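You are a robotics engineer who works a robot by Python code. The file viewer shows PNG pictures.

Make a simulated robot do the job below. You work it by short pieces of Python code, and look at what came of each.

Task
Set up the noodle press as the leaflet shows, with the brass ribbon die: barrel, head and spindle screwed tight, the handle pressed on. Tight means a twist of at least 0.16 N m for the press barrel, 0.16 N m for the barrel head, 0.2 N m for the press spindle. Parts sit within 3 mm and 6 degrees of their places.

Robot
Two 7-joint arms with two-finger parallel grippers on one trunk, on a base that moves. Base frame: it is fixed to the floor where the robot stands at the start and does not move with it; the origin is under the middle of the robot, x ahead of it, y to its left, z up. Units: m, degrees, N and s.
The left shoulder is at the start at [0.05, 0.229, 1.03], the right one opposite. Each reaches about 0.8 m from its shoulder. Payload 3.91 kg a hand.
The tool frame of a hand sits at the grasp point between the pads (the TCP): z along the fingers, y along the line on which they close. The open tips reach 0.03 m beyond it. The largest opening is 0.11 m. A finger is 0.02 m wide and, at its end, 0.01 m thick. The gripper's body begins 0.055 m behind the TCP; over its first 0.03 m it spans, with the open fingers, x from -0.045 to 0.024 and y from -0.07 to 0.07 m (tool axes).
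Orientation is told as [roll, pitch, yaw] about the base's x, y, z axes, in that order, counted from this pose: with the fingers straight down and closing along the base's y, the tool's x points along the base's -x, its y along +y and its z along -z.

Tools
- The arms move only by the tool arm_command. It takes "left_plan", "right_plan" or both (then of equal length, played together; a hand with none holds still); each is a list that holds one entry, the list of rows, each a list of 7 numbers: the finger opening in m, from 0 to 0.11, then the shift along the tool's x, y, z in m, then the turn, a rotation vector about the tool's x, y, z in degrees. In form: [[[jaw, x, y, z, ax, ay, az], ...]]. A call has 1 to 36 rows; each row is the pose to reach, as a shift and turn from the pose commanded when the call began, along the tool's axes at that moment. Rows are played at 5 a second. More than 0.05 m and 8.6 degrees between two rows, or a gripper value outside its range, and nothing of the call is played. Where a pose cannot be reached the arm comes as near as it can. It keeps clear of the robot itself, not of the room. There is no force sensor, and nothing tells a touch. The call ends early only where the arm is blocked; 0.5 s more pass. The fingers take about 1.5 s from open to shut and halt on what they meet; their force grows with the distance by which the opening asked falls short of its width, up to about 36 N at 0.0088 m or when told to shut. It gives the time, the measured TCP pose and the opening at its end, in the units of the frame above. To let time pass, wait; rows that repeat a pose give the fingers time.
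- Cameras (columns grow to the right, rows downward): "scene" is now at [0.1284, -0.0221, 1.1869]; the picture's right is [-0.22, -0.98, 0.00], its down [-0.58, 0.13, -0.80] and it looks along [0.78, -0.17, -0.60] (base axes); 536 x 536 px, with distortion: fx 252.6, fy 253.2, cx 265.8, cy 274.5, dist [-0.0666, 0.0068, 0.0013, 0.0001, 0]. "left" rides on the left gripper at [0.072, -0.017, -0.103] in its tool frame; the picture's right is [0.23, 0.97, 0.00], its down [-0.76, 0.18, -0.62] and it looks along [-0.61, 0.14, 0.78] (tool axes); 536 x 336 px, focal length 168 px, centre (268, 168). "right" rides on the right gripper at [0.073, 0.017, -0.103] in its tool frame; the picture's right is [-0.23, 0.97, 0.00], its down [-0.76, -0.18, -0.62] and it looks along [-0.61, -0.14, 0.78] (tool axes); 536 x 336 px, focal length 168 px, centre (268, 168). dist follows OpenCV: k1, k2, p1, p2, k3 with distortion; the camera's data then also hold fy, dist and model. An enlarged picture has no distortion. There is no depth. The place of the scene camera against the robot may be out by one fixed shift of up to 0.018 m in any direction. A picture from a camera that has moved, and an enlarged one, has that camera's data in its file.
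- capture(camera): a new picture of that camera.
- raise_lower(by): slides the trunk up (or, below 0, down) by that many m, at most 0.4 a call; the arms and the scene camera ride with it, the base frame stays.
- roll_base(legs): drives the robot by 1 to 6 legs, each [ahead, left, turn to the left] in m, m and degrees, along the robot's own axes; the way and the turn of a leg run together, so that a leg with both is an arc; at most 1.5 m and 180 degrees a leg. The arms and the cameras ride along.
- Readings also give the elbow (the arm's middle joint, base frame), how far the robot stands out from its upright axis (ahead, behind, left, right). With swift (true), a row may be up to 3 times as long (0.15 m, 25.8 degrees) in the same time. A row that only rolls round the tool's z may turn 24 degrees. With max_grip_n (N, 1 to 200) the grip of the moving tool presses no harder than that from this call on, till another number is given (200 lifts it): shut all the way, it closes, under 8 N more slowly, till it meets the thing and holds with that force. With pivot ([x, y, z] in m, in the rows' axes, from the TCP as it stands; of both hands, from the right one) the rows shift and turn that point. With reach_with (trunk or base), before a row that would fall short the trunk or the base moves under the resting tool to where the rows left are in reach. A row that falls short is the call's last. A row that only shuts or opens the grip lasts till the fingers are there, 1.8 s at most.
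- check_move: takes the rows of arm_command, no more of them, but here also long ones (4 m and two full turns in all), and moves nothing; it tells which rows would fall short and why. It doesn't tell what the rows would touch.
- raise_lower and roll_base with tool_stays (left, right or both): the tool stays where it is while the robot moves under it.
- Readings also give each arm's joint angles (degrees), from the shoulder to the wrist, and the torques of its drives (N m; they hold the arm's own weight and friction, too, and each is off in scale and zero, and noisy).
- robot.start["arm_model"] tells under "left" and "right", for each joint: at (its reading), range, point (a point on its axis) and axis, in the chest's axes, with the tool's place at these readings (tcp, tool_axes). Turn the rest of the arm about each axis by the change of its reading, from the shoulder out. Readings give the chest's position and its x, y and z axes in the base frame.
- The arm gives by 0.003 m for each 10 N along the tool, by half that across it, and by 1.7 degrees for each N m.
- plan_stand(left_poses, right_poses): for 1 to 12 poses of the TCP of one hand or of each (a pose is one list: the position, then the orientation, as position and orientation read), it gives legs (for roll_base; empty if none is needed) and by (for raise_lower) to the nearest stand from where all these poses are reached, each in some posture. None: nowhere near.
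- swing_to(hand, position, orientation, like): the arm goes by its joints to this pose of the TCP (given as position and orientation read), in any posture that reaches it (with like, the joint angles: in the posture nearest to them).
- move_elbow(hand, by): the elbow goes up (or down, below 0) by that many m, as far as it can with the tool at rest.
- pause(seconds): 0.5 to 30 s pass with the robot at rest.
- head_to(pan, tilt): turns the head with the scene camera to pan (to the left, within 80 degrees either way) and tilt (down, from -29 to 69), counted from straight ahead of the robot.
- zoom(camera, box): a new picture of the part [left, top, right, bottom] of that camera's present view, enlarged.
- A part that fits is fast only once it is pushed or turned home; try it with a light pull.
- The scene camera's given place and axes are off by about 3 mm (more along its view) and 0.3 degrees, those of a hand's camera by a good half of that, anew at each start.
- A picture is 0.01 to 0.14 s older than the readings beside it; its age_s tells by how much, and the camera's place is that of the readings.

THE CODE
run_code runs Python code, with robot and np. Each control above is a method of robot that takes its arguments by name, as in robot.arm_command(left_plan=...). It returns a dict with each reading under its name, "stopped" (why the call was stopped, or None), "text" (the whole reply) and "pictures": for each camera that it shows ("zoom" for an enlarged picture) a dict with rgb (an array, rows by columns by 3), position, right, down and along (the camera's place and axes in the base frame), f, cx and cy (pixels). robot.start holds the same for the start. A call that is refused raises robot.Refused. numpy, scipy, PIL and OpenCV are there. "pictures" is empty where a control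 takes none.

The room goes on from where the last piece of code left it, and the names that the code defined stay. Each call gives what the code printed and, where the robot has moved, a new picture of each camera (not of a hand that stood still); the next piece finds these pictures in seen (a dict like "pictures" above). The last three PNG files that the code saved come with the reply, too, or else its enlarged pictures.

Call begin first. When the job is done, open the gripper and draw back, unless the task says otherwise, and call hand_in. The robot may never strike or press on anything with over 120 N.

Request:
begin()

```text
The code runs in /workdir/runs/start0.
t: 0.0
left_position: [0.3508, 0.0267, 1.14]
left_orientation: [-0.1, 0.0, 0.0]
left_width: 0.1098
left_joint angles: [121.3, 15.1, -71.6, 86.8, -58.1, 115.2, -96.0]
left_joint torques: [11.46, 1.46, 6.0, -3.08, 0.2, 0.01, -0.1]
left_elbow: [0.3075, 0.2909, 1.1943]
right_position: [0.3477, -0.3317, 1.0451]
right_orientation: [0.0, 0.0, 0.0]
right_width: 0.1102
right_joint angles: [-3.5, 127.6, 21.8, 111.7, 130.8, -89.7, 30.3]
right_joint torques: [5.52, 7.26, 4.46, -2.94, 0.05, 0.12, 0.1]
right_elbow: [0.0794, -0.469, 1.2192]
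trunk travel left (down, up): [-0.25, 0.253]
robot x, y, heading: [-0.001, 0.0019, 0.2]
stands out: [0.396, 0.295, 0.357, 0.545]
chest position: [0.0011, 0.0004, 1.0313]
chest axes: [[1.0, 0.0, 0.0], [0.0, 1.0, 0.0], [0.0, 0.0, 1.0]]
head pan, tilt: [-12.6, 36.6]
at 0 s; pictures: scene, right, left
```

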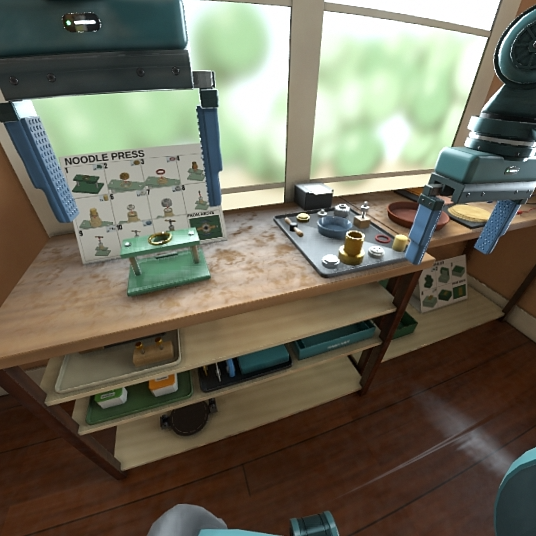

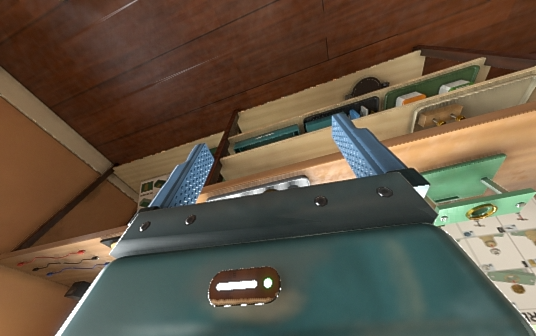

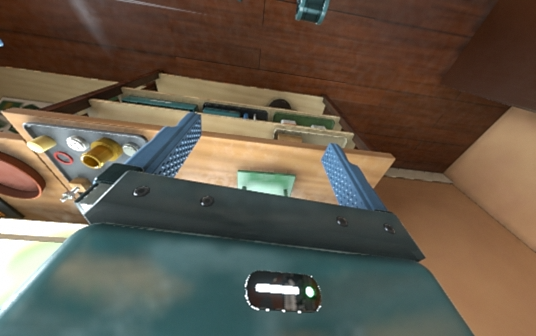

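```python
from PIL import Image
def save(p,name):
    Image.fromarray(p['rgb']).save(name)
r=robot.zoom(camera='scene',box=[55,135,235,275]); save(r['pictures']['zoom'],'z1.png'); print({k:v for k,v in r['pictures']['zoom'].items() if k!='rgb'}, r['pictures']['zoom']['rgb'].shape)
r=robot.zoom(camera='scene',box=[270,170,430,290]); save(r['pictures']['zoom'],'z2.png')
r=robot.zoom(camera='scene',box=[110,205,230,305]); save(r['pictures']['zoom'],'z3.png')
print(robot.start.keys())
print(robot.start['arm_model'])
```

```text
{'position': array([ 0.1284, -0.0221,  1.1869]), 'right': array([-0.2178, -0.976 ,  0.    ]), 'down': array([-0.5823,  0.1299, -0.8025]), 'along': array([ 0.7832, -0.1748, -0.5967]), 'f': 691.3, 'cx': 620.2, 'cy': 472.5, 'age_s': 0.044} (536, 536, 3)
dict_keys(['stopped', 'text', 't', 'left_position', 'left_orientation', 'left_width', 'left_joint angles', 'left_joint torques', 'left_elbow', 'right_position', 'right_orientation', 'right_width', 'right_joint angles', 'right_joint torques', 'right_elbow', 'trunk travel left (down, up)', 'robot x, y, heading', 'stands out', 'chest position', 'chest axes', 'head pan, tilt', 'pictures', 'arm_model'])
{'left': {'at': [121.29, 15.08, -71.63, 86.78, -58.13, 115.16, -95.96], 'range': [[-66.0, 170.0], [-23.0, 147.0], [-147.0, 147.0], [2.0, 144.0], [-164.0, 164.0], [-115.0, 115.0], [-172.0, 172.0]], 'point': [[0.05, 0.1646, 0.0], [0.05, 0.229, 0.0], [0.1267, 0.2532, 0.0466], [0.3067, 0.2913, 0.1634], [0.3321, 0.2111, 0.2138], [0.3512, 0.0275, 0.3005], [0.3513, 0.0275, 0.2455]], 'axis': [[0.0, -1.0, 0.0], [-0.5194, 0.0, 0.8545], [-0.8251, -0.2602, -0.5015], [0.563, -0.3043, -0.7684], [-0.0937, 0.9002, -0.4252], [0.9946, 0.1037, 0.0005], [-0.0005, -0.0001, 1.0]], 'slides': [False, False, False, False, False, False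, False], 'tcp': [0.3513, 0.0275, 0.1105], 'tool_axes': [[-1.0, 0.0001, -0.0005], [0.0001, 1.0, 0.0001], [0.0005, 0.0001, -1.0]]}, 'right': {'at': [-3.47, 127.55, 21.8, 111.72, 130.78, -89.71, 30.28], 'range': [[-66.0, 170.0], [-23.0, 147.0], [-147.0, 147.0], [2.0, 144.0], [-164.0, 164.0], [-115.0, 115.0], [-172.0, 172.0]], 'point': [[0.05, -0.1646, 0.0], [0.05, -0.229, 0.0], [0.0534, -0.3027, 0.0566], [0.0803, -0.4702, 0.1933], [0.1709, -0.4349, 0.206], [0.3472, -0.3322, 0.2051], [0.3472, -0.3322, 0.1501]], 'axis': [[0.0, -1.0, 0.0], [-0.9982, 0.0, 0.0606], [0.0369, -0.7928, 0.6083], [-0.3261, 0.5659, 0.7573], [0.8639, 0.5037, -0.0044], [0.5037, -0.8639, 0.0], [0.0006, 0.0004, -1.0]], 'slides': [False, False, False, False, False, False, False], 'tcp': [0.3473, -0.3321, 0.0151], 'tool_axes': [[-1.0, 0.0006, -0.0006], [0.0006, 1.0, 0.0004], [0.0006, 0.0004, -1.0]]}}
at 0 s; pictures: z1.png, z2.png, z3.png
```

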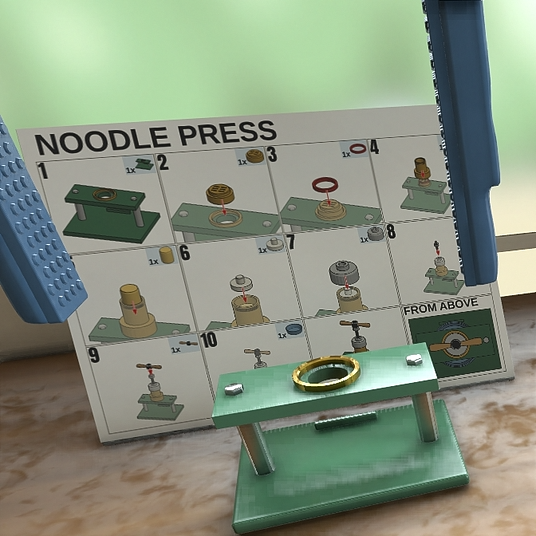

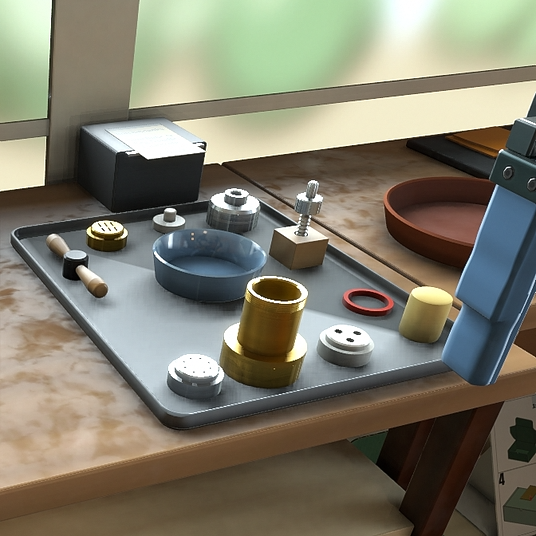

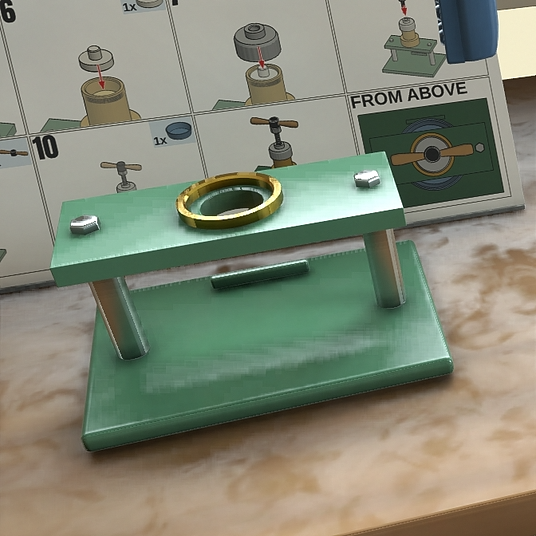

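```python
from scipy.spatial.transform import Rotation as Rot
import cv2, time
R0=np.diag([-1.,1,-1])
def ori2R(o): return Rot.from_euler('xyz',o,degrees=True).as_matrix()@R0
def R2ori(R): return Rot.from_matrix(R@R0.T).as_euler('xyz',degrees=True)
S=dict(robot.start)
def upd(r):
    for k,v in r.items():
        if k not in('pictures','text'): S[k]=v
    return r
r=upd(robot.head_to(pan=40,tilt=30)); p=robot.capture(camera='scene')['pictures']['scene']; save(p,'a.png')
r=upd(robot.head_to(pan=-55,tilt=30)); p=robot.capture(camera='scene')['pictures']['scene']; save(p,'b.png')
r=upd(robot.head_to(pan=0,tilt=36)); print(r['text'])
print({k:v for k,v in p.items() if k!='rgb'})
```

```text
t: 5.4
left_position: [0.3508, 0.0267, 1.14]
left_orientation: [-0.1, 0.0, 0.0]
left_width: 0.1098
left_joint angles: [121.3, 15.1, -71.6, 86.8, -58.1, 115.2, -96.0]
left_joint torques: [11.43, 1.05, 5.53, -3.08, 0.21, 0.04, -0.1]
left_elbow: [0.3075, 0.2909, 1.1943]
right_position: [0.3477, -0.3317, 1.0451]
right_orientation: [0.0, 0.0, 0.0]
right_width: 0.1102
right_joint angles: [-3.5, 127.5, 21.8, 111.7, 130.8, -89.7, 30.3]
right_joint torques: [5.43, 7.22, 4.89, -3.2, 0.01, 0.12, 0.07]
right_elbow: [0.0794, -0.469, 1.2192]
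trunk travel left (down, up): [-0.25, 0.253]
robot x, y, heading: [-0.001, 0.0019, 0.2]
stands out: [0.396, 0.295, 0.357, 0.545]
chest position: [0.0011, 0.0004, 1.0313]
chest axes: [[1.0, 0.0, 0.0], [0.0, 1.0, 0.0], [0.0, 0.0, 1.0]]
head pan, tilt: [0.0, 36.1]
{'position': array([ 0.09  , -0.0869,  1.199 ]), 'right': array([-0.8196, -0.5729,  0.    ]), 'down': array([-0.286 ,  0.4092, -0.8665]), 'along': array([ 0.4964, -0.7102, -0.4992]), 'f': 252.6, 'cx': 265.8, 'cy': 274.5, 'fy': 253.2, 'dist': array([-0.0666,  0.0068,  0.0013,  0.0001,  0.    ]), 'model': 'radial', 'age_s': 0.025}
at 5 s; pictures: scene, a.png, b.png
```

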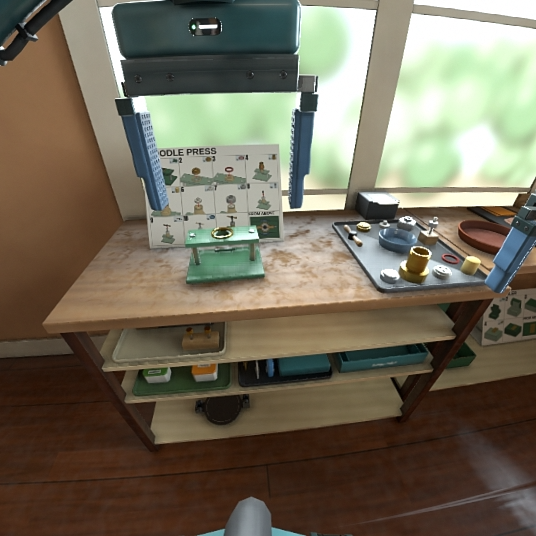

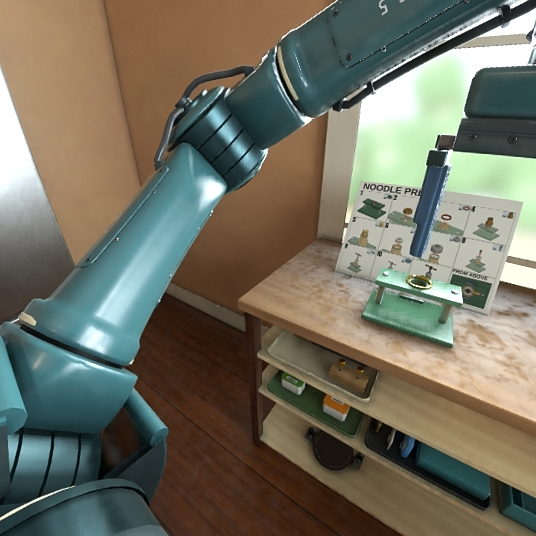

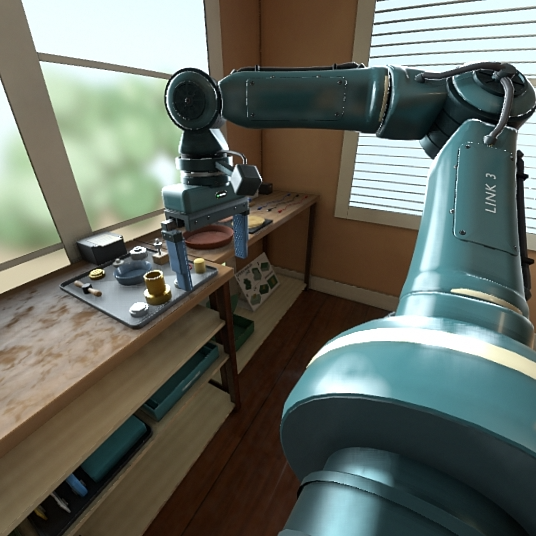

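```python
CMD={}
JAW={'left':0.11,'right':0.11}
def meas(h): return np.array(S[h+'_position'],float), ori2R(S[h+'_orientation'])
def sync(h): CMD[h]=meas(h)
sync('left'); sync('right')
def mkrows(h,wps,step=0.03,astep=7.0,roll=20.0):
    # wps: list of (pos,R,jaw[,nmin]); returns rows and absolute poses
    p0,Ra=CMD[h]; pc,Rc=p0,Ra; rows=[];poses=[]
    for w in wps:
        p,R,j=w[:3]; nmin=w[3] if len(w)>3 else 1
        p=pc if p is None else np.array(p,float); R=Rc if R is None else R
        rv=Rot.from_matrix(Rc.T@R).as_rotvec(degrees=True)
        d=np.linalg.norm(p-pc)
        a=astep
        if d<1e-6 and np.linalg.norm(rv[:2])<1e-3: a=roll
        n=max(nmin,int(np.ceil(d/step-1e-9)),int(np.ceil(np.linalg.norm(rv)/a-1e-9)))
        for i in range(1,n+1):
            pi=pc+(p-pc)*i/n; Ri=Rc@Rot.from_rotvec(rv*i/n,degrees=True).as_matrix()
            poses.append((pi,Ri,j))
        pc,Rc=p,R
    return poses
def relrows(h,poses):
    p0,Ra=CMD[h]
    return [[float(j)]+list(map(float,Ra.T@(p-p0)))+list(map(float,Rot.from_matrix(Ra.T@R).as_rotvec(degrees=True))) for p,R,j in poses]
def play(h,poses,verbose=True,**kw):
    r=None
    while poses:
        ch=[]
        for q in poses[:36]:
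            if ch and Rot.from_matrix(CMD[h][1].T@q[1]).magnitude()>np.radians(170): break
            ch.append(q)
        poses=poses[len(ch):]
        r=upd(robot.arm_command(**{h+'_plan':[relrows(h,ch)]},**kw))
        CMD[h]=(ch[-1][0],ch[-1][1]); JAW[h]=ch[-1][2]
        if r['stopped']:
            print('STOPPED',r['stopped']); print(r['text']); sync(h); break
    if verbose: st(h)
    return r
def st(h):
    p,R=meas(h); pc,Rc=CMD[h]
    print(h,'t',S['t'],'pos',p,'ori',S[h+'_orientation'],'w',S[h+'_width'],'err mm',np.round((p-pc)*1000,1),'rot',np.round(Rot.from_matrix(R@Rc.T).as_rotvec(degrees=True),1),'q',S[h+'_joint angles'])
def go(h,p=None,R=None,jaw=None,step=0.04,astep=8,n=1,verbose=True,**kw):
    if R is not None and np.shape(R)==(3,): R=ori2R(R)
    return play(h,mkrows(h,[(p,R,JAW[h] if jaw is None else jaw,n)],step,astep),verbose=verbose,**kw)
def chk(h,p,R=None):
    if R is not None and np.shape(R)==(3,): R=ori2R(R)
    if R is None: R=CMD[h][1]
    r=robot.check_move(**{h+'_plan':[relrows(h,[(np.array(p,float),R,JAW[h])])]}); print(r['text']); return r
r=go('left',[0.35,0.33,1.12],[0,0,0]); print(r['text'])
r=robot.zoom(camera='scene',box=[142,138,292,258]); save(r['pictures']['zoom'],'z1.png')
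```

```text
left t 7.5 pos [0.351  0.3319 1.1194] ori [-0.2, 0.0, 0.0] w 0.1098 err mm [ 1.   1.9 -0.6] rot [-0.2  0.   0. ] q [150.5, 61.2, -113.0, 99.8, -56.3, 115.5, -139.5]
t: 7.5
left_position: [0.351, 0.3319, 1.1194]
left_orientation: [-0.2, 0.0, 0.0]
left_width: 0.1098
left_joint angles: [150.5, 61.2, -113.0, 99.8, -56.3, 115.5, -139.5]
left_joint torques: [7.04, -7.45, 6.0, -2.71, 0.1, 0.07, -0.11]
left_elbow: [0.1367, 0.4905, 1.1692]
right_position: [0.3477, -0.3319, 1.045]
right_orientation: [0.0, 0.0, 0.0]
right_width: 0.1102
right_joint angles: [-3.5, 127.5, 21.8, 111.8, 130.8, -89.7, 30.3]
right_joint torques: [5.79, 7.78, 4.71, -2.89, 0.03, 0.09, 0.08]
right_elbow: [0.0794, -0.469, 1.2192]
left joints allow a turn about the tool's z of: [30.0, -320.0]
trunk travel left (down, up): [-0.25, 0.253]
robot x, y, heading: [-0.001, 0.0019, 0.2]
stands out: [0.4, 0.295, 0.56, 0.545]
chest position: [0.0011, 0.0003, 1.0315]
chest axes: [[1.0, 0.0, 0.0], [0.0, 1.0, 0.0001], [0.0, -0.0001, 1.0]]
head pan, tilt: [0.0, 36.1]
at 8 s; pictures: scene, left, z1.png
```

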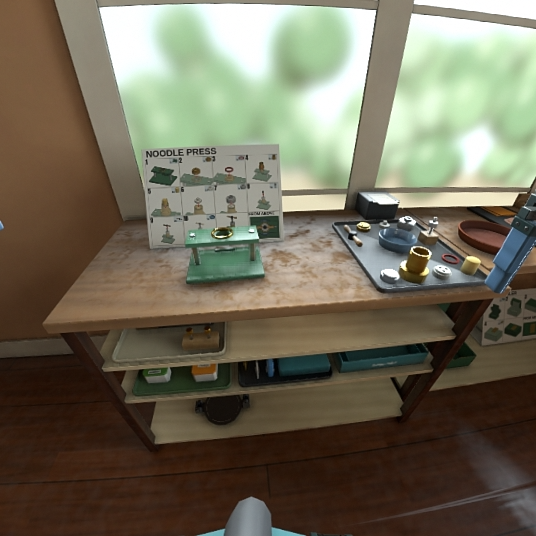

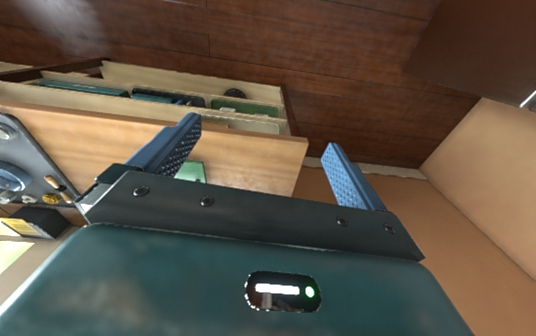

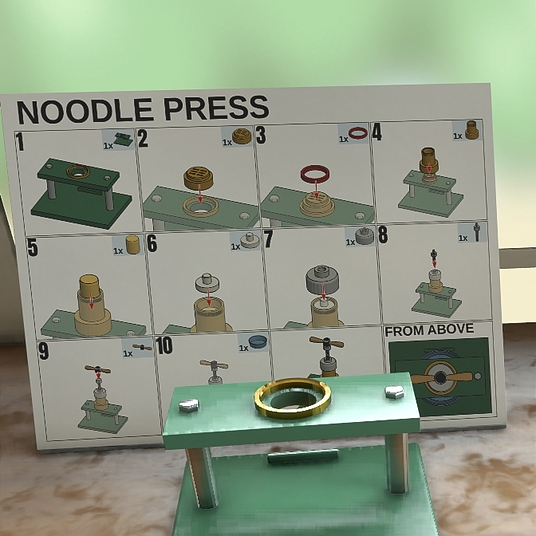

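```python
def zoom(cam,box,name=None):
    r=robot.zoom(camera=cam,box=[float(b) for b in box]); p=r['pictures']['zoom']
    if name: save(p,name)
    return p
zoom('scene',[142,150,222,230],'z1.png');zoom('scene',[210,145,290,225],'z2.png');zoom('scene',[200,185,290,275],'z3.png')
```

```text
at 8 s; pictures: z1.png, z2.png, z3.png
```

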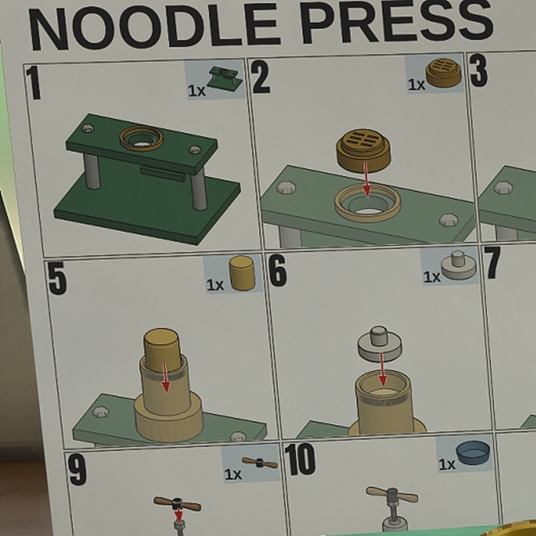

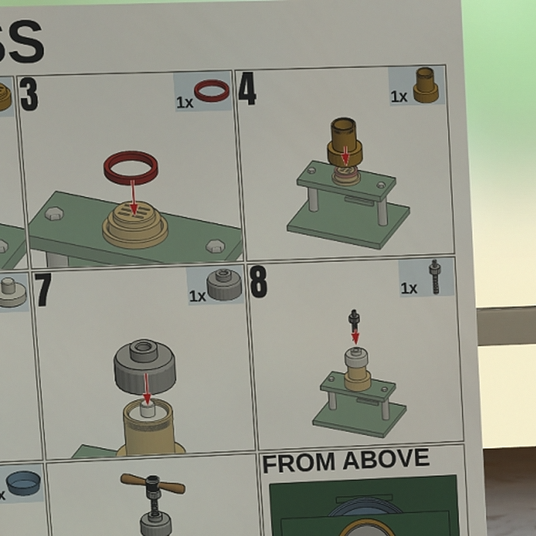

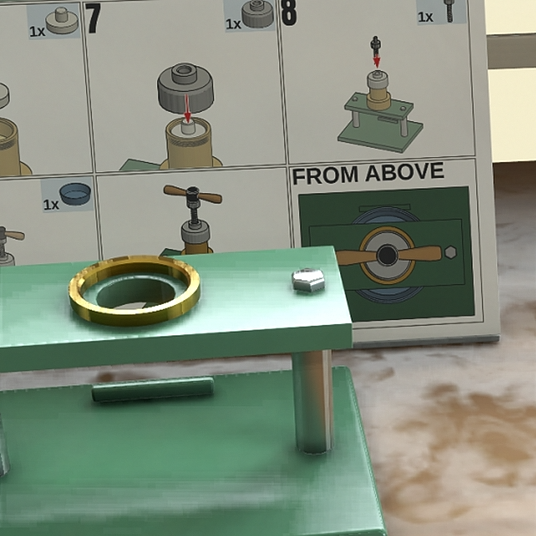

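```python
def ray(p,u,v):
    if 'dist' in p and p['dist'] is not None:
        K=np.array([[p['f'],0,p['cx']],[0,p.get('fy',p['f']),p['cy']],[0,0,1]])
        x,y=cv2.undistortPoints(np.array([[[u,v]]],float),K,np.array(p['dist'],float))[0,0]
    else: x,y=(u-p['cx'])/p['f'],(v-p['cy'])/p['f']
    d=np.array(p['along'])+x*np.array(p['right'])+y*np.array(p['down'])
    return np.array(p['position'],float),d/np.linalg.norm(d)
def onz(p,u,v,z):
    o,d=ray(p,u,v); return o+d*(z-o[2])/d[2]
def tri(*obs):
    A=np.zeros((3,3));b=np.zeros(3);rs=[]
    for p,u,v in obs:
        o,d=ray(p,u,v);M=np.eye(3)-np.outer(d,d);A+=M;b+=M@o;rs.append((o,M))
    X=np.linalg.solve(A,b)
    return X,[round(1000*np.linalg.norm(M@(X-o)),1) for o,M in rs]
def proj(p,X):
    X=np.atleast_2d(X)-np.array(p['position'])
    z=X@np.array(p['along']);x=X@np.array(p['right'])/z;y=X@np.array(p['down'])/z
    if 'dist' in p and p['dist'] is not None:
        k1,k2,p1,p2,k3=p['dist'];r2=x*x+y*y;g=1+k1*r2+k2*r2**2+k3*r2**3
        x,y=x*g+2*p1*x*y+p2*(r2+2*x*x),y*g+p1*(r2+2*y*y)+2*p2*x*y
    return np.stack([p['cx']+p['f']*x,p['cy']+p.get('fy',p['f'])*y],-1)
def zat(cam,X,size,name=None):
    # zoom on world point X; size in px of the plain view
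    p=robot.capture(camera=cam)['pictures'][cam]
    u,v=proj(p,X)[0]; H,W=p['rgb'].shape[:2]; h=size/2
    u=np.clip(u,h,W-h); v=np.clip(v,h,H-h)
    return zoom(cam,[u-h,v-h,u+h,v+h],name)
A_st=zoom('scene',[175,200,275,300],'z1.png'); A_tr=zoom('scene',[330,170,490,330])
r=upd(robot.raise_lower(by=0.2)); sync('left');sync('right'); print(r['text'])
r=upd(robot.head_to(pan=0,tilt=45))
```

```text
t: 10.6
left_position: [0.3521, 0.3317, 1.3196]
left_orientation: [-0.1, 0.0, 0.0]
left_width: 0.1098
left_joint angles: [151.2, 61.1, -114.0, 99.8, -56.2, 115.2, -139.8]
left_joint torques: [7.99, -7.39, 5.99, -3.53, 0.3, 0.16, -0.12]
left_elbow: [0.1374, 0.4888, 1.3733]
right_position: [0.347, -0.3326, 1.2443]
right_orientation: [0.0, 0.0, 0.0]
right_width: 0.1102
right_joint angles: [-3.5, 127.4, 21.8, 111.8, 130.7, -89.7, 30.3]
right_joint torques: [6.13, 7.7, 4.89, -3.16, 0.1, -0.02, 0.03]
right_elbow: [0.0772, -0.4695, 1.4221]
trunk travel left (down, up): [-0.45, 0.053]
robot x, y, heading: [-0.001, 0.0019, 0.2]
stands out: [0.4, 0.295, 0.56, 0.545]
chest position: [0.0005, -0.0002, 1.2302]
chest axes: [[1.0, 0.0, -0.0001], [0.0, 1.0, 0.0], [0.0001, 0.0, 1.0]]
head pan, tilt: [0.0, 36.1]
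at 12 s; pictures: scene, right, left, z1.png
```

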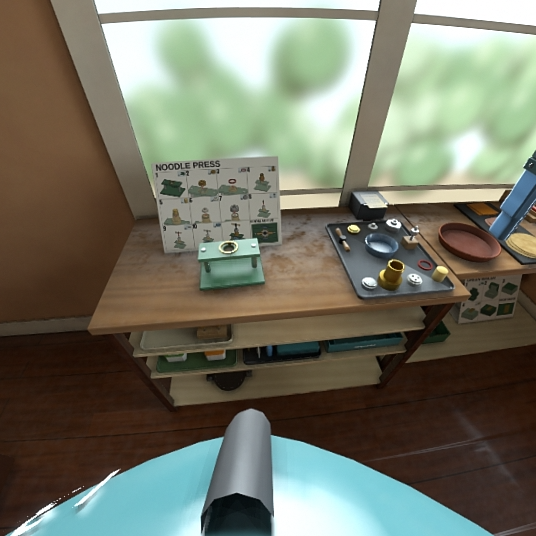

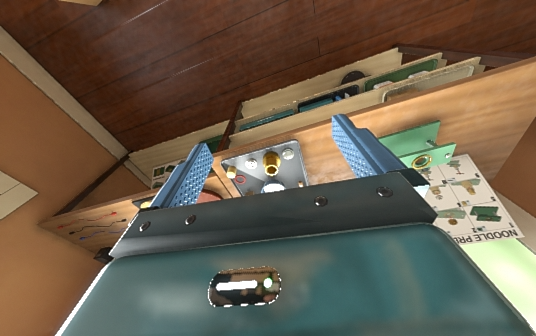

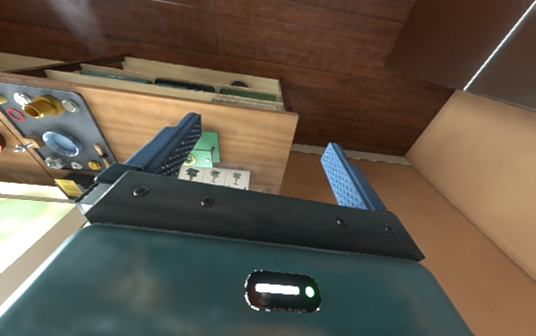

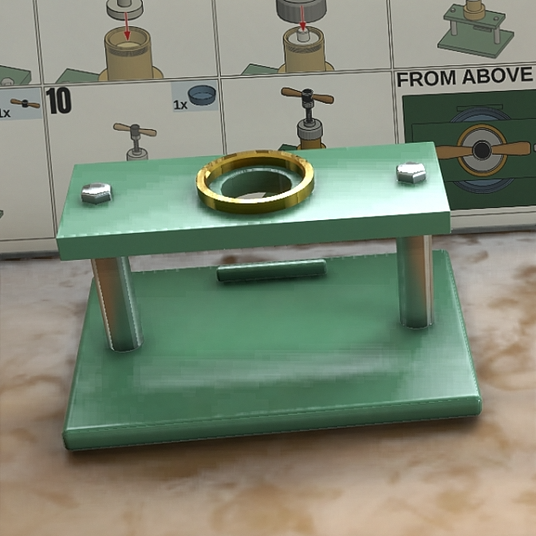

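```python
zoom('scene',[190,195,280,285],'z1.png')
B_st=zoom('scene',[185,210,275,300],'z2.png'); B_tr=zoom('scene',[320,190,460,330],'z3.png')
```

```text
at 12 s; pictures: z1.png, z2.png, z3.png
```

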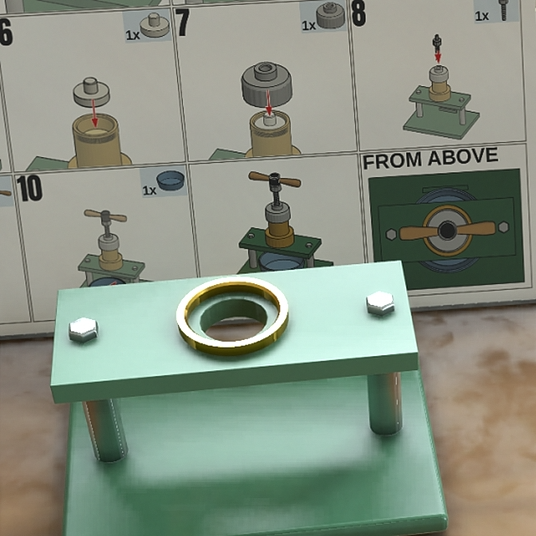

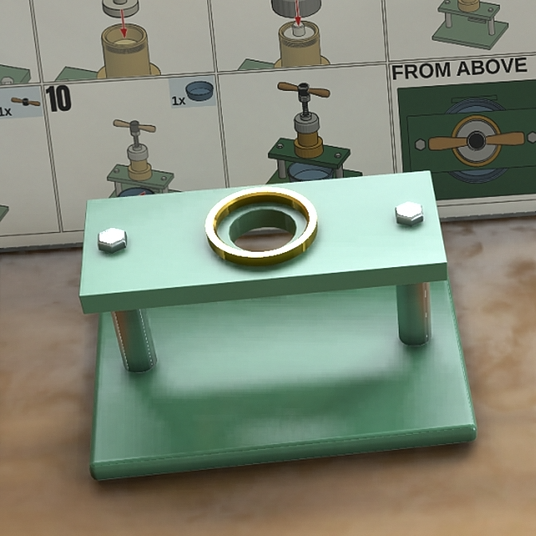

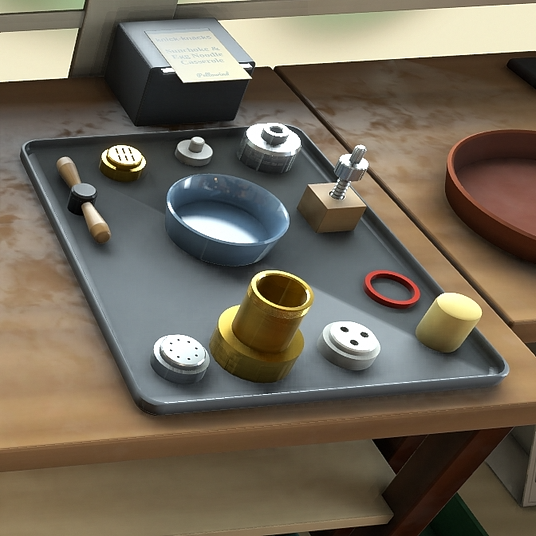

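```python
np.set_printoptions(precision=4,suppress=True)
pts={'ring':((255,180),(261,221)),'boltL':((95,190),(112,236)),'boltR':((412,170),(409,209)),'topFL':((57,238),(80,297)),'topFR':((450,212),(446,263)),'topBR':((435,142),(429,171)),'topBL':((75,165),(88,200)),'baseFLbot':((66,449),(93,479)),'baseFRbot':((480,414),(475,440)),'baseFLtop':((64,432),(91,465))}
for k,(a,b) in pts.items(): print(k,*tri((A_st,*a),(B_st,*b)))
save(A_tr,'z1.png')
```

```text
ring [0.7226 0.1137 0.8903] [np.float64(0.0), np.float64(0.0)]
boltL [0.7074 0.1876 0.8927] [np.float64(0.4), np.float64(0.4)]
boltR [0.731  0.0375 0.8915] [np.float64(0.3), np.float64(0.3)]
topFL [0.6628 0.195  0.8913] [np.float64(0.1), np.float64(0.1)]
topFR [0.6892 0.0177 0.8905] [np.float64(0.3), np.float64(0.3)]
topBR [0.7641 0.0276 0.891 ] [np.float64(0.7), np.float64(0.7)]
topBL [0.7413 0.2065 0.8892] [np.float64(0.2), np.float64(0.2)]
baseFLbot [0.6287 0.1998 0.7966] [np.float64(0.2), np.float64(0.2)]
baseFRbot [0.6548 0.0036 0.798 ] [np.float64(0.1), np.float64(0.1)]
baseFLtop [0.6305 0.1996 0.8055] [np.float64(0.2), np.float64(0.2)]
at 12 s; pictures: z1.png
```

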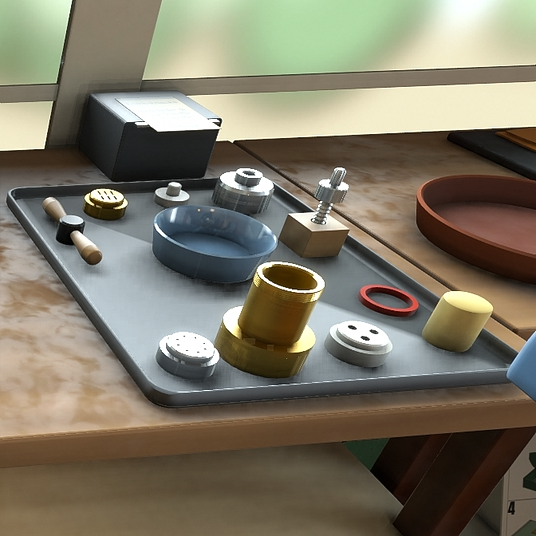

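```python
pts={'die':((106,196),(124,154)),'piston':((174,185),(197,140)),'head':((249,173),(276,128)),'spindle':((340,168),(361,147)),'bowl':((215,231),(227,206)),'barrel':((290,278),(280,291)),'seal':((389,298),(392,287)),'dough':((467,303),(458,307)),'handle':((72,222),(83,191)),'steeldie':((189,345),(183,348)),'whitedie':((362,334),(353,337))}
P0={}
for k,(a,b) in pts.items(): P0[k]=tri((A_tr,*a),(B_tr,*b))[0]; print(k,*tri((A_tr,*a),(B_tr,*b)))
p=seen['scene']
for uv in [(89,330),(468,295),(135,218),(390,205)]: print(onz(p,*uv,0.797))
print(S['stands out'])
```

```text
die [ 0.9315 -0.3391  0.8182] [np.float64(0.4), np.float64(0.4)]
piston [ 0.9512 -0.4216  0.8226] [np.float64(0.4), np.float64(0.4)]
head [ 0.9528 -0.5024  0.8365] [np.float64(0.8), np.float64(0.8)]
spindle [ 0.8367 -0.5183  0.8911] [np.float64(0.0), np.float64(0.0)]
bowl [ 0.8276 -0.4121  0.8286] [np.float64(1.3), np.float64(1.3)]
barrel [ 0.6538 -0.381   0.8774] [np.float64(0.9), np.float64(0.9)]
seal [ 0.7329 -0.538   0.8089] [np.float64(0.5), np.float64(0.5)]
dough [ 0.6715 -0.5499  0.8427] [np.float64(0.5), np.float64(0.5)]
handle [ 0.8625 -0.2805  0.8208] [np.float64(0.9), np.float64(0.9)]
steeldie [ 0.6511 -0.3202  0.8143] [np.float64(0.0), np.float64(0.0)]
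whitedie [ 0.6578 -0.4647  0.8208] [np.float64(0.1), np.float64(0.1)]
[0.4848 0.4815 0.797 ]
[ 0.6088 -0.6271  0.797 ]
[1.0366 0.558  0.797 ]
[ 1.1456 -0.5669  0.797 ]
[0.399, 0.295, 0.56, 0.545]
at 12 s; pictures: none, as the robot has not moved
```

```python
AM=robot.start['arm_model']
def fk(h,q,pts=False):
    m=AM[h]; T=np.eye(4); out=[]
    for i in range(7):
        a=np.array(m['axis'][i]);a=a/np.linalg.norm(a);c=np.array(m['point'][i])
        out.append(((T@np.r_[c,1])[:3],T[:3,:3]@a))
        Rr=Rot.from_rotvec(a*np.radians(q[i]-m['at'][i])).as_matrix()
        Ti=np.eye(4);Ti[:3,:3]=Rr;Ti[:3,3]=c-Rr@c
        T=T@Ti
    p=(T@np.r_[m['tcp'],1])[:3]; R=T[:3,:3]@np.array(m['tool_axes']).T
    return (p,R,out) if pts else (p,R)
print(fk('left',S['left_joint angles'])[0]+S['chest position'],S['left_position'])
poses=[[0.9315,-0.339,0.82,0,0,0],[0.953,-0.50,0.83,0,0,0],[0.67,-0.55,0.83,0,0,0],[0.654,-0.381,0.86,0,0,0],[0.7226,0.1137,0.9,0,0,0],[0.7226,0.1137,1.1,0,0,0]]
try:
    r=robot.plan_stand(right_poses=poses); print(r['text'])
except Exception as e: print(e)
try:
    r=robot.plan_stand(right_poses=poses[:4]); print(r['text'])
except Exception as e: print(e)
r=upd(robot.head_to(pan=-50,tilt=69)); p=robot.capture(camera='scene')['pictures']['scene']; save(p,'a.png')
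r=upd(robot.head_to(pan=0,tilt=45))
```

```text
[0.3518 0.3319 1.3194] [0.3519, 0.3323, 1.3186]
legs: [[0.225, -0.225, 0.0], [0.0, 0.0, 60.0]]
by: -0.1
legs: [[0.225, -0.3, 0.0], [0.0, 0.0, 60.0]]
by: -0.3
at 15 s; pictures: scene, a.png
```

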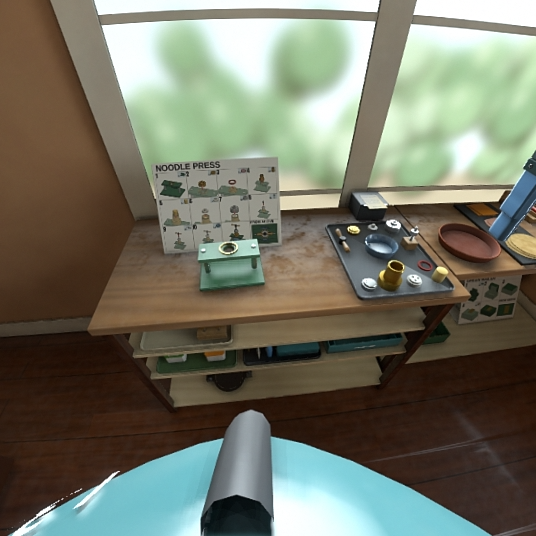

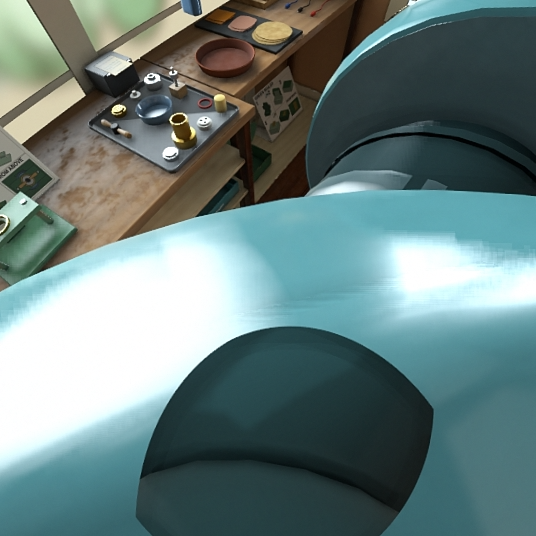

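```python
def rollposes(h,deg,dz=0,jaw=None,step=20):
    # deg about world z (ccw from above positive), about the TCP
    p,R=CMD[h]; n=max(1,int(np.ceil(abs(deg)/step-1e-9))); j=JAW[h] if jaw is None else jaw
    sgn=np.sign(R[2,2])
    return [(p+np.array([0,0,dz*i/n]),R@Rot.from_rotvec([0,0,sgn*deg*i/n],degrees=True).as_matrix(),j) for i in range(1,n+1)]
def roll(h,deg,dz=0,jaw=None,step=20,**kw): return play(h,rollposes(h,deg,dz,jaw,step),**kw)
r=roll('left',215); print(r['text'])
```

```text
left t 17.9 pos [0.352  0.3323 1.3185] ori [0.1, 0.0, -144.8] w 0.1098 err mm [-0.1  0.6 -1.1] rot [ 0.  -0.1  0.2] q [156.3, 59.8, -120.9, 99.8, -54.5, 112.7, 73.5]
t: 17.9
left_position: [0.352, 0.3323, 1.3185]
left_orientation: [0.1, 0.0, -144.8]
left_width: 0.1098
left_joint angles: [156.3, 59.8, -120.9, 99.8, -54.5, 112.7, 73.5]
left_joint torques: [7.62, -7.65, 5.56, -3.2, 0.17, -0.09, -0.08]
left_elbow: [0.1303, 0.4872, 1.3851]
right_position: [0.3479, -0.333, 1.245]
right_orientation: [0.0, 0.0, 0.0]
right_width: 0.1102
right_joint angles: [-3.5, 127.5, 21.8, 111.8, 130.7, -89.7, 30.3]
right_joint torques: [5.41, 6.7, 4.75, -2.94, 0.0, 0.14, 0.09]
right_elbow: [0.0784, -0.4704, 1.4249]
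left joints allow a turn about the tool's z of: [240.0, -100.0]
trunk travel left (down, up): [-0.45, 0.053]
robot x, y, heading: [-0.001, 0.0019, 0.2]
stands out: [0.426, 0.295, 0.559, 0.545]
chest position: [0.0005, 0.0, 1.2306]
chest axes: [[1.0, 0.0, -0.0001], [0.0, 1.0, -0.0002], [0.0001, 0.0002, 1.0]]
head pan, tilt: [0.0, 44.9]
at 18 s; pictures: scene, left
```

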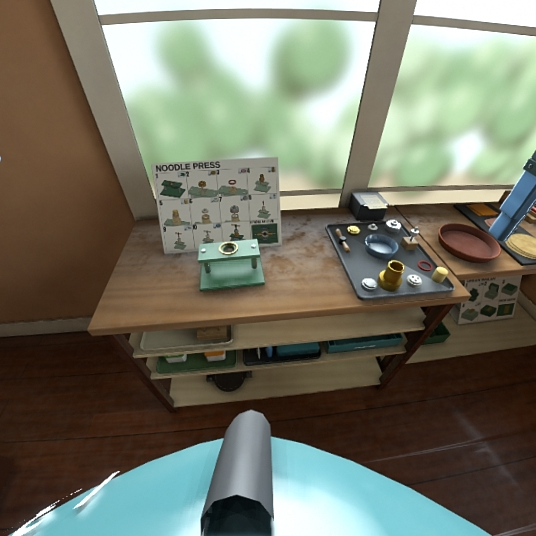

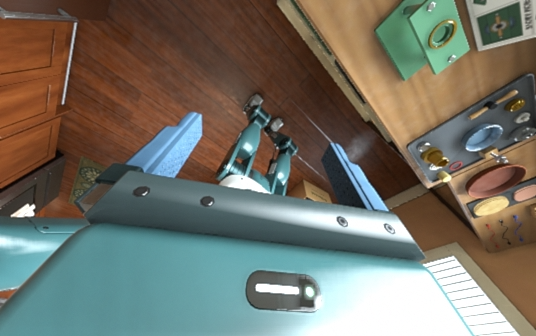

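```python
z=zoom('left',[190,75,320,205],'z1.png')
p=seen['left']
for uv in [(256,95),(280,118)]: print(onz(p,*uv,0.03))
```

```text
[0.0825 0.1678 0.03  ]
[ 0.1049 -0.1027  0.03  ]
at 18 s; pictures: z1.png
```

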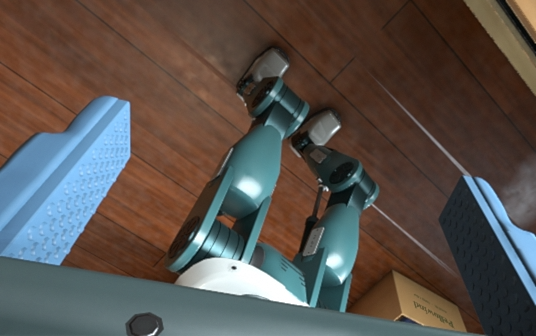

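```python
from scipy.optimize import least_squares
def Rz(a): return Rot.from_euler('z',a,degrees=True).as_matrix()
def ik(h,p,R,base,q0,reg=0.0005):
    bx,by,th,bz=base; Rb=Rz(th)
    pl=Rb.T@(np.array(p)-[bx,by,bz]); Rl=Rb.T@R
    lo,hi=np.array(AM[h]['range']).T
    mid=(lo+hi)/2; half=(hi-lo)/2
    def f(q):
        pp,RR=fk(h,q)
        return np.r_[(pp-pl)*10,Rot.from_matrix(RR@Rl.T).as_rotvec(),reg*(q-q0)/30,0.002*((q-mid)/half)**7]
    s=least_squares(f,np.clip(q0,lo+1,hi-1),bounds=(lo,hi))
    return s.x,np.linalg.norm(s.fun[:3])/10,np.degrees(np.linalg.norm(s.fun[3:6]))
q0=np.array(S['right_joint angles'])
T={'die':[0.9315,-0.339,0.82],'head':[0.953,-0.502,0.83],'headup':[0.953,-0.502,0.95],'dough':[0.67,-0.55,0.83],'barrel':[0.654,-0.381,0.86],'barrelup':[0.654,-0.381,1.0],'stand':[0.7226,0.1137,0.9],'standup':[0.7226,0.1137,1.12]}
for base in [(0.26,-0.17,40,1.13),(0.28,-0.2,30,1.13),(0.25,-0.2,55,1.13)]:
    print(base)
    for k,p in T.items():
        q,e,a=ik('right',p,ori2R([0,0,6]),base,q0); print(' ',k,np.round(q),round(e*1000,1),round(a,1))
```

```text
(0.26, -0.17, 40, 1.13)
  die [ 23.  71. -24.  77.  73. -86.  30.] 0.0 0.0
  head [  4.  81. -12.  58.  87. -79.   4.] 0.0 0.0
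  headup [ -6. 104. -17.  63. 114. -77.   3.] 0.0 0.0
  dough [ 19. 129. -93. 119. 120. -19.   1.] 0.0 0.0
  barrel [ 13. 128. -64. 143.  78. -33.  67.] 0.0 0.0
  barrelup [ 59. 136. -58. 144. 110. -77.  46.] 0.0 0.0
  stand [-66. 147.  50. 101. 104. -36.  92.] 40.0 26.0
  standup [-66. 147.  85.  87. 108. -78.  89.] 19.9 21.3
(0.28, -0.2, 30, 1.13)
  die [-66. 137.  17.  75. 133. -47.  25.] 0.0 0.0
  head [ 37.  66. -30.  62.  69. -89.  10.] 0.0 0.0
  headup [-41. 116.  14.  67. 122. -72.   8.] 0.0 0.0
  dough [ -1. 127. -65. 126. 100. -18.  29.] 0.0 0.0
  barrel [ -5. 113. -28. 143.  77. -52.  77.] 0.0 0.0
  barrelup [ 20. 134. -24. 144. 120. -60.  52.] 0.5 0.5
  stand [-66. 147.  52. 108.  95. -20.  96.] 112.7 42.6
  standup [-66. 147.  81.  99. 107. -45.  90.] 57.9 45.8
(0.25, -0.2, 55, 1.13)
  die [-10. 108. -39.  83. 122. -47.  24.] 0.0 0.0
  head [ 17. 105. -75.  63. 140. -52.  -9.] 0.0 0.0
  headup [ 28. 117. -70.  67. 130. -68.  -4.] 0.0 0.0
  dough [  35.  138. -119.  118.  128.  -17.  -11.] 0.0 0.0
  barrel [ -9. 140. -78. 144.  -7.  -4. 156.] 0.8 0.8
  barrelup [ 101.  147.  -76.  144.  104. -110.   48.] 2.3 2.4
  stand [-66. 147.  46.  89. 113. -57.  91.] 5.2 4.8
  standup [-61. 147.  76.  74. 113. -99.  89.] 0.0 0.0
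at 18 s; pictures: none, as the robot has not moved
```

```python
rng=np.random.default_rng(0)
def iks(h,p,R,base,n=12):
    lo,hi=np.array(AM[h]['range']).T; out=[]
    for i in range(n):
        q,e,a=ik(h,p,R,base,lo+(hi-lo)*rng.uniform(.1,.9,7),reg=0.0001)
        if e<0.001 and a<0.3: out.append((round(float(np.min(np.minimum(q-lo,hi-q)[:6]))),np.round(q)))
    return sorted(out,key=lambda t:-t[0])
t0=time.time()
for base in [(0.26,-0.17,40,1.13),(0.27,-0.15,40,1.22)]:
    print(base)
    for k in ['head','barrel','stand','standup']:
        for m,q in iks('right',T[k],ori2R([0,0,6]),base)[:3]: print(' ',k,m,q)
print(time.time()-t0)
```

```text
(0.26, -0.17, 40, 1.13)
  head 42 [ 27.  86. -44.  58.  96. -73.   4.]
  head 42 [ 30.  86. -48.  58.  97. -73.   4.]
  head 39 [ 83.  32. 107.  58. -91. -76. -57.]
  barrel 1 [ -54.   40.   52.  143. -116.  104. -137.]
  barrel 1 [106.  -2. 120. 143. 104.  60.  74.]
  barrel 1 [158.  35. 129. 143.  34.  -4. 122.]
  stand 35 [  93.   19. -103.   74.  -84.   80.  -91.]
  stand 34 [  91.   19. -100.   74.   94.  -81.   89.]
  stand 32 [ 89.  19. -96.  74. -89.  83. -91.]
  standup 23 [ 122.   13. -112.   63.  -56.   92. -101.]
  standup 22 [ 122.   13. -112.   63.  -56.   93. -101.]
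  standup 22 [ 122.   13. -112.   63.  -57.   93. -101.]
(0.27, -0.15, 40, 1.22)
  head 45 [ 39.  79. -73.  47. 108. -60.  -4.]
  head 45 [ 43.  79. -79.  47. 110. -59.  -5.]
  head 41 [  7.  69. -11.  47.  77. -74.  -4.]
  barrel 10 [ 76.  -5. 124. 134. 126.  76.  76.]
  barrel 10 [ 12. 111. -77. 134.  51. -32.  83.]
  barrel 10 [ -3. 113. -65. 134.  47. -28.  91.]
  stand 41 [  82.   21. -102.   76.  -94.   74.  -89.]
  stand 41 [  82.   21. -102.   76.  -94.   74.  -89.]
  stand 40 [  81.   21. -100.   76.  -95.   75.  -89.]
  standup 30 [ 113.   21. -109.   79.  -67.   85.  -92.]
  standup 29 [ 111.   21. -106.   79.  -69.   86.  -91.]
  standup 28 [ 111.   21. -105.   79.  110.  -87.   89.]
110.61285758018494
at 18 s; pictures: none, as the robot has not moved
```

```python
for uv in [(380,192),(308,105),(340,120),(290,62)]:
    print(uv,[onz(z,*uv,zz) for zz in (0.03,0.35,0.45)])
r=roll('left',-215)
r=upd(robot.roll_base(legs=[[0.2,-0.15,0],[0,0,40]])); sync('left');sync('right'); print(r['text'])
r=upd(robot.head_to(pan=-35,tilt=50))
```

```text
(380, 192) [array([ 0.039, -0.465,  0.03 ]), array([ 0.1221, -0.269 ,  0.35  ]), array([ 0.1481, -0.2078,  0.45  ])]
(308, 105) [array([ 0.058 , -0.0327,  0.03  ]), array([0.1367, 0.0639, 0.35  ]), array([0.1613, 0.0941, 0.45  ])]
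(340, 120) [array([ 0.104 , -0.1429,  0.03  ]), array([ 0.1722, -0.021 ,  0.35  ]), array([0.1935, 0.0171, 0.45  ])]
(290, 62) [array([0.1061, 0.1065, 0.03  ]), array([0.1738, 0.1711, 0.35  ]), array([0.1949, 0.1913, 0.45  ])]
left t 20.9 pos [0.35   0.3324 1.3203] ori [0.0, 0.0, -0.2] w 0.1098 err mm [-2.1  0.7  0.7] rot [ 0.1 -0.  -0.2] q [151.4, 61.2, -114.1, 100.1, -56.1, 115.1, -139.8]
t: 24.5
left_position: [0.2509, 0.3311, 1.3199]
left_orientation: [-0.1, 0.0, 40.3]
left_width: 0.1098
left_joint angles: [151.4, 61.2, -114.1, 100.1, -56.1, 115.1, -139.5]
left_joint torques: [7.93, -7.05, 5.73, -2.65, 0.18, -0.07, -0.13]
left_elbow: [-0.0179, 0.3134, 1.3713]
right_position: [0.6757, -0.1779, 1.2454]
right_orientation: [-0.2, -0.1, 40.2]
right_width: 0.1102
right_joint angles: [-3.6, 127.5, 21.8, 111.8, 130.7, -89.7, 30.4]
right_joint torques: [6.23, 6.64, 4.5, -3.01, -0.04, 0.13, 0.12]
right_elbow: [0.5619, -0.457, 1.423]
trunk travel left (down, up): [-0.451, 0.052]
robot x, y, heading: [0.1961, -0.1472, 40.1]
stands out: [0.398, 0.295, 0.561, 0.545]
chest position: [0.1966, -0.1484, 1.2317]
chest axes: [[0.7635, 0.6459, 0.0], [-0.6459, 0.7635, -0.0004], [-0.0002, 0.0003, 1.0]]
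head pan, tilt: [0.0, 44.9]
at 26 s; pictures: scene, right, left
```

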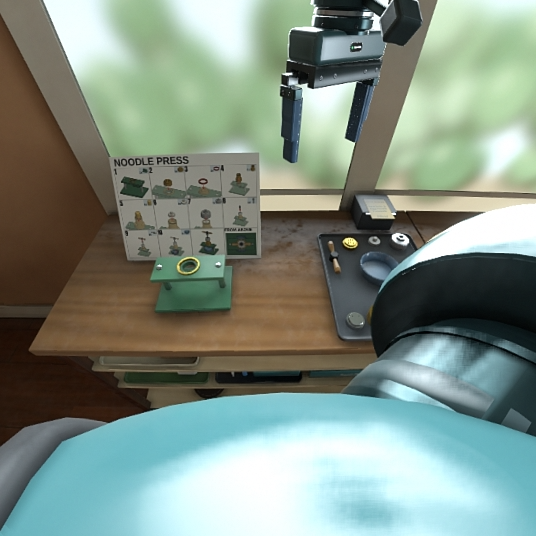

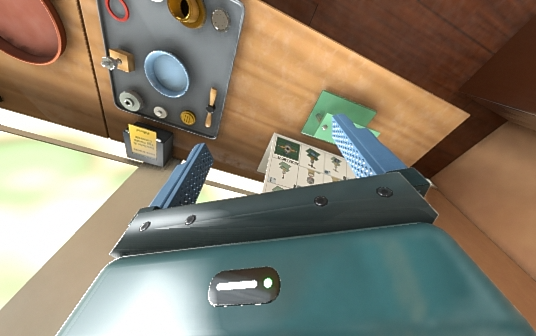

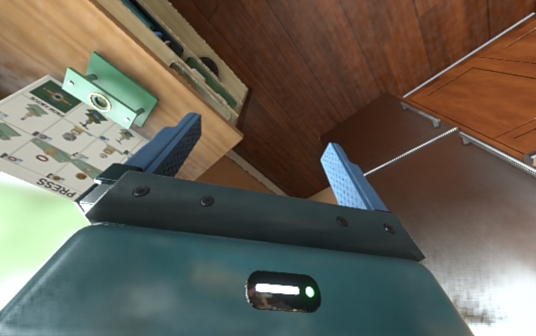

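```python
r=roll('left',235)
z=zoom('left',[200,55,340,195],'z1.png')
```

```text
left t 29.2 pos [0.2506 0.3317 1.3198] ori [0.1, -0.2, -84.6] w 0.1098 err mm [-0.3  0.6 -0.1] rot [-0.1 -0.1  0.1] q [156.3, 60.0, -120.6, 100.1, -54.5, 112.9, 93.9]
at 29 s; pictures: scene, left, z1.png
```

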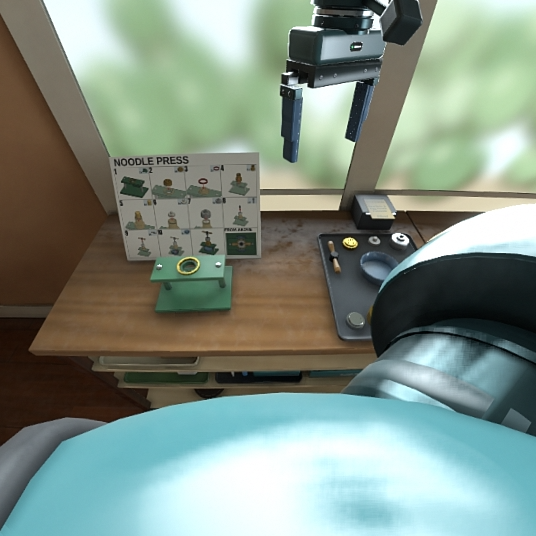

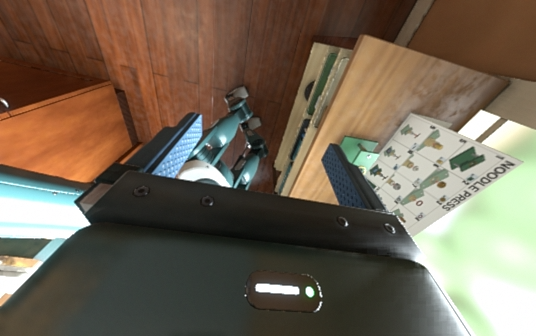

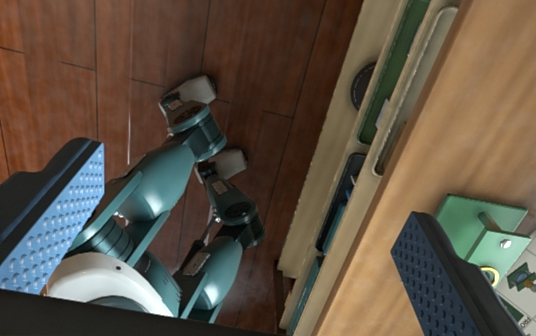

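```python
print('knee',[onz(z,264,232,zz) for zz in (0.35,0.42,0.5)])
print('edge',onz(z,318,320,0.797),onz(z,460,10,0.797))
print('shelf',[onz(z,281,260,zz) for zz in (0.1,0.2)])
d=Rz(-40.1)@np.array([0.07,-0.005,0])
r=upd(robot.roll_base(legs=[[float(d[0]),float(d[1]),0]])); sync('left');sync('right'); print(r['text'])
z=zoom('left',[200,55,340,195],'z1.png')
```

```text
knee [array([ 0.4509, -0.2588,  0.35  ]), array([ 0.4362, -0.2158,  0.42  ]), array([ 0.4194, -0.1666,  0.5   ])]
edge [ 0.5423 -0.1636  0.797 ] [0.4911 0.4239 0.797 ]
shelf [array([ 0.6125, -0.5197,  0.1   ]), array([ 0.5833, -0.4501,  0.2   ])]
t: 30.6
left_position: [0.3189, 0.3245, 1.3191]
left_orientation: [0.1, -0.2, -84.6]
left_width: 0.1098
left_joint angles: [156.3, 59.9, -120.6, 100.1, -54.4, 112.8, 93.9]
left_joint torques: [7.32, -7.05, 5.76, -3.34, 0.16, 0.0, -0.13]
left_elbow: [0.0496, 0.3008, 1.3819]
right_position: [0.7457, -0.1828, 1.2446]
right_orientation: [-0.1, -0.1, 40.2]
right_width: 0.1102
right_joint angles: [-3.5, 127.4, 21.8, 111.8, 130.7, -89.7, 30.4]
right_joint torques: [5.57, 7.53, 4.65, -2.93, 0.03, 0.09, 0.09]
right_elbow: [0.6301, -0.4623, 1.425]
trunk travel left (down, up): [-0.451, 0.052]
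robot x, y, heading: [0.2655, -0.1559, 40.3]
stands out: [0.414, 0.295, 0.559, 0.545]
chest position: [0.2676, -0.1539, 1.23]
chest axes: [[0.7632, 0.6462, -0.0003], [-0.6462, 0.7632, 0.0002], [0.0004, 0.0, 1.0]]
head pan, tilt: [-35.0, 49.9]
at 31 s; pictures: scene, right, left, z1.png
```

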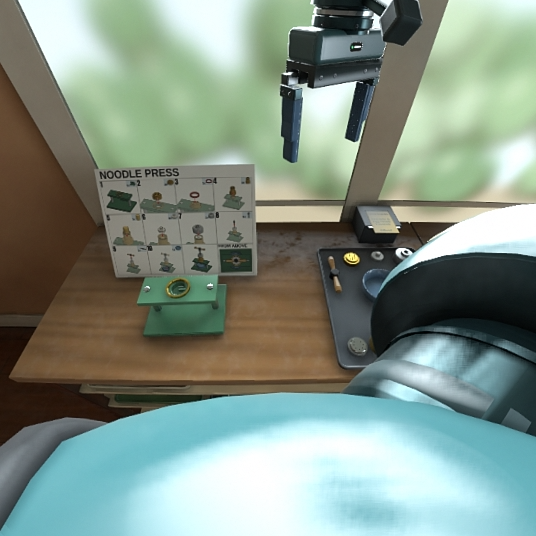

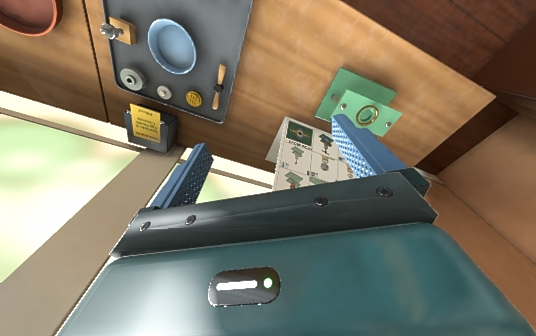

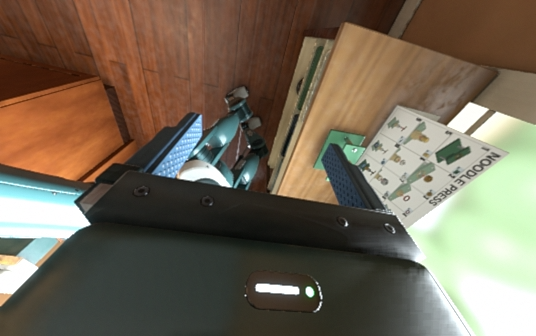

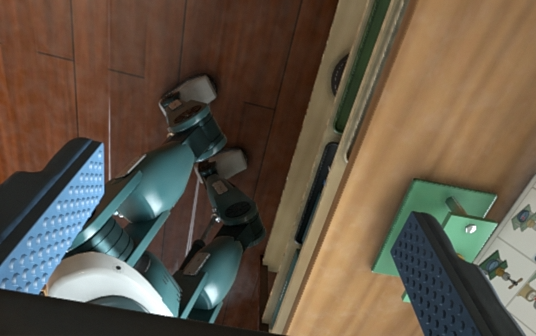

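```python
r=upd(robot.head_to(pan=-15,tilt=42))
pc=robot.capture(camera='scene')['pictures']['scene']
C_lf=zat('scene',[0.86,0.11,0.84],110,'z1.png')
C_st=zat('scene',[0.7226,0.1137,0.87],110,'z2.png')
```

```text
at 32 s; pictures: scene, z1.png, z2.png
```

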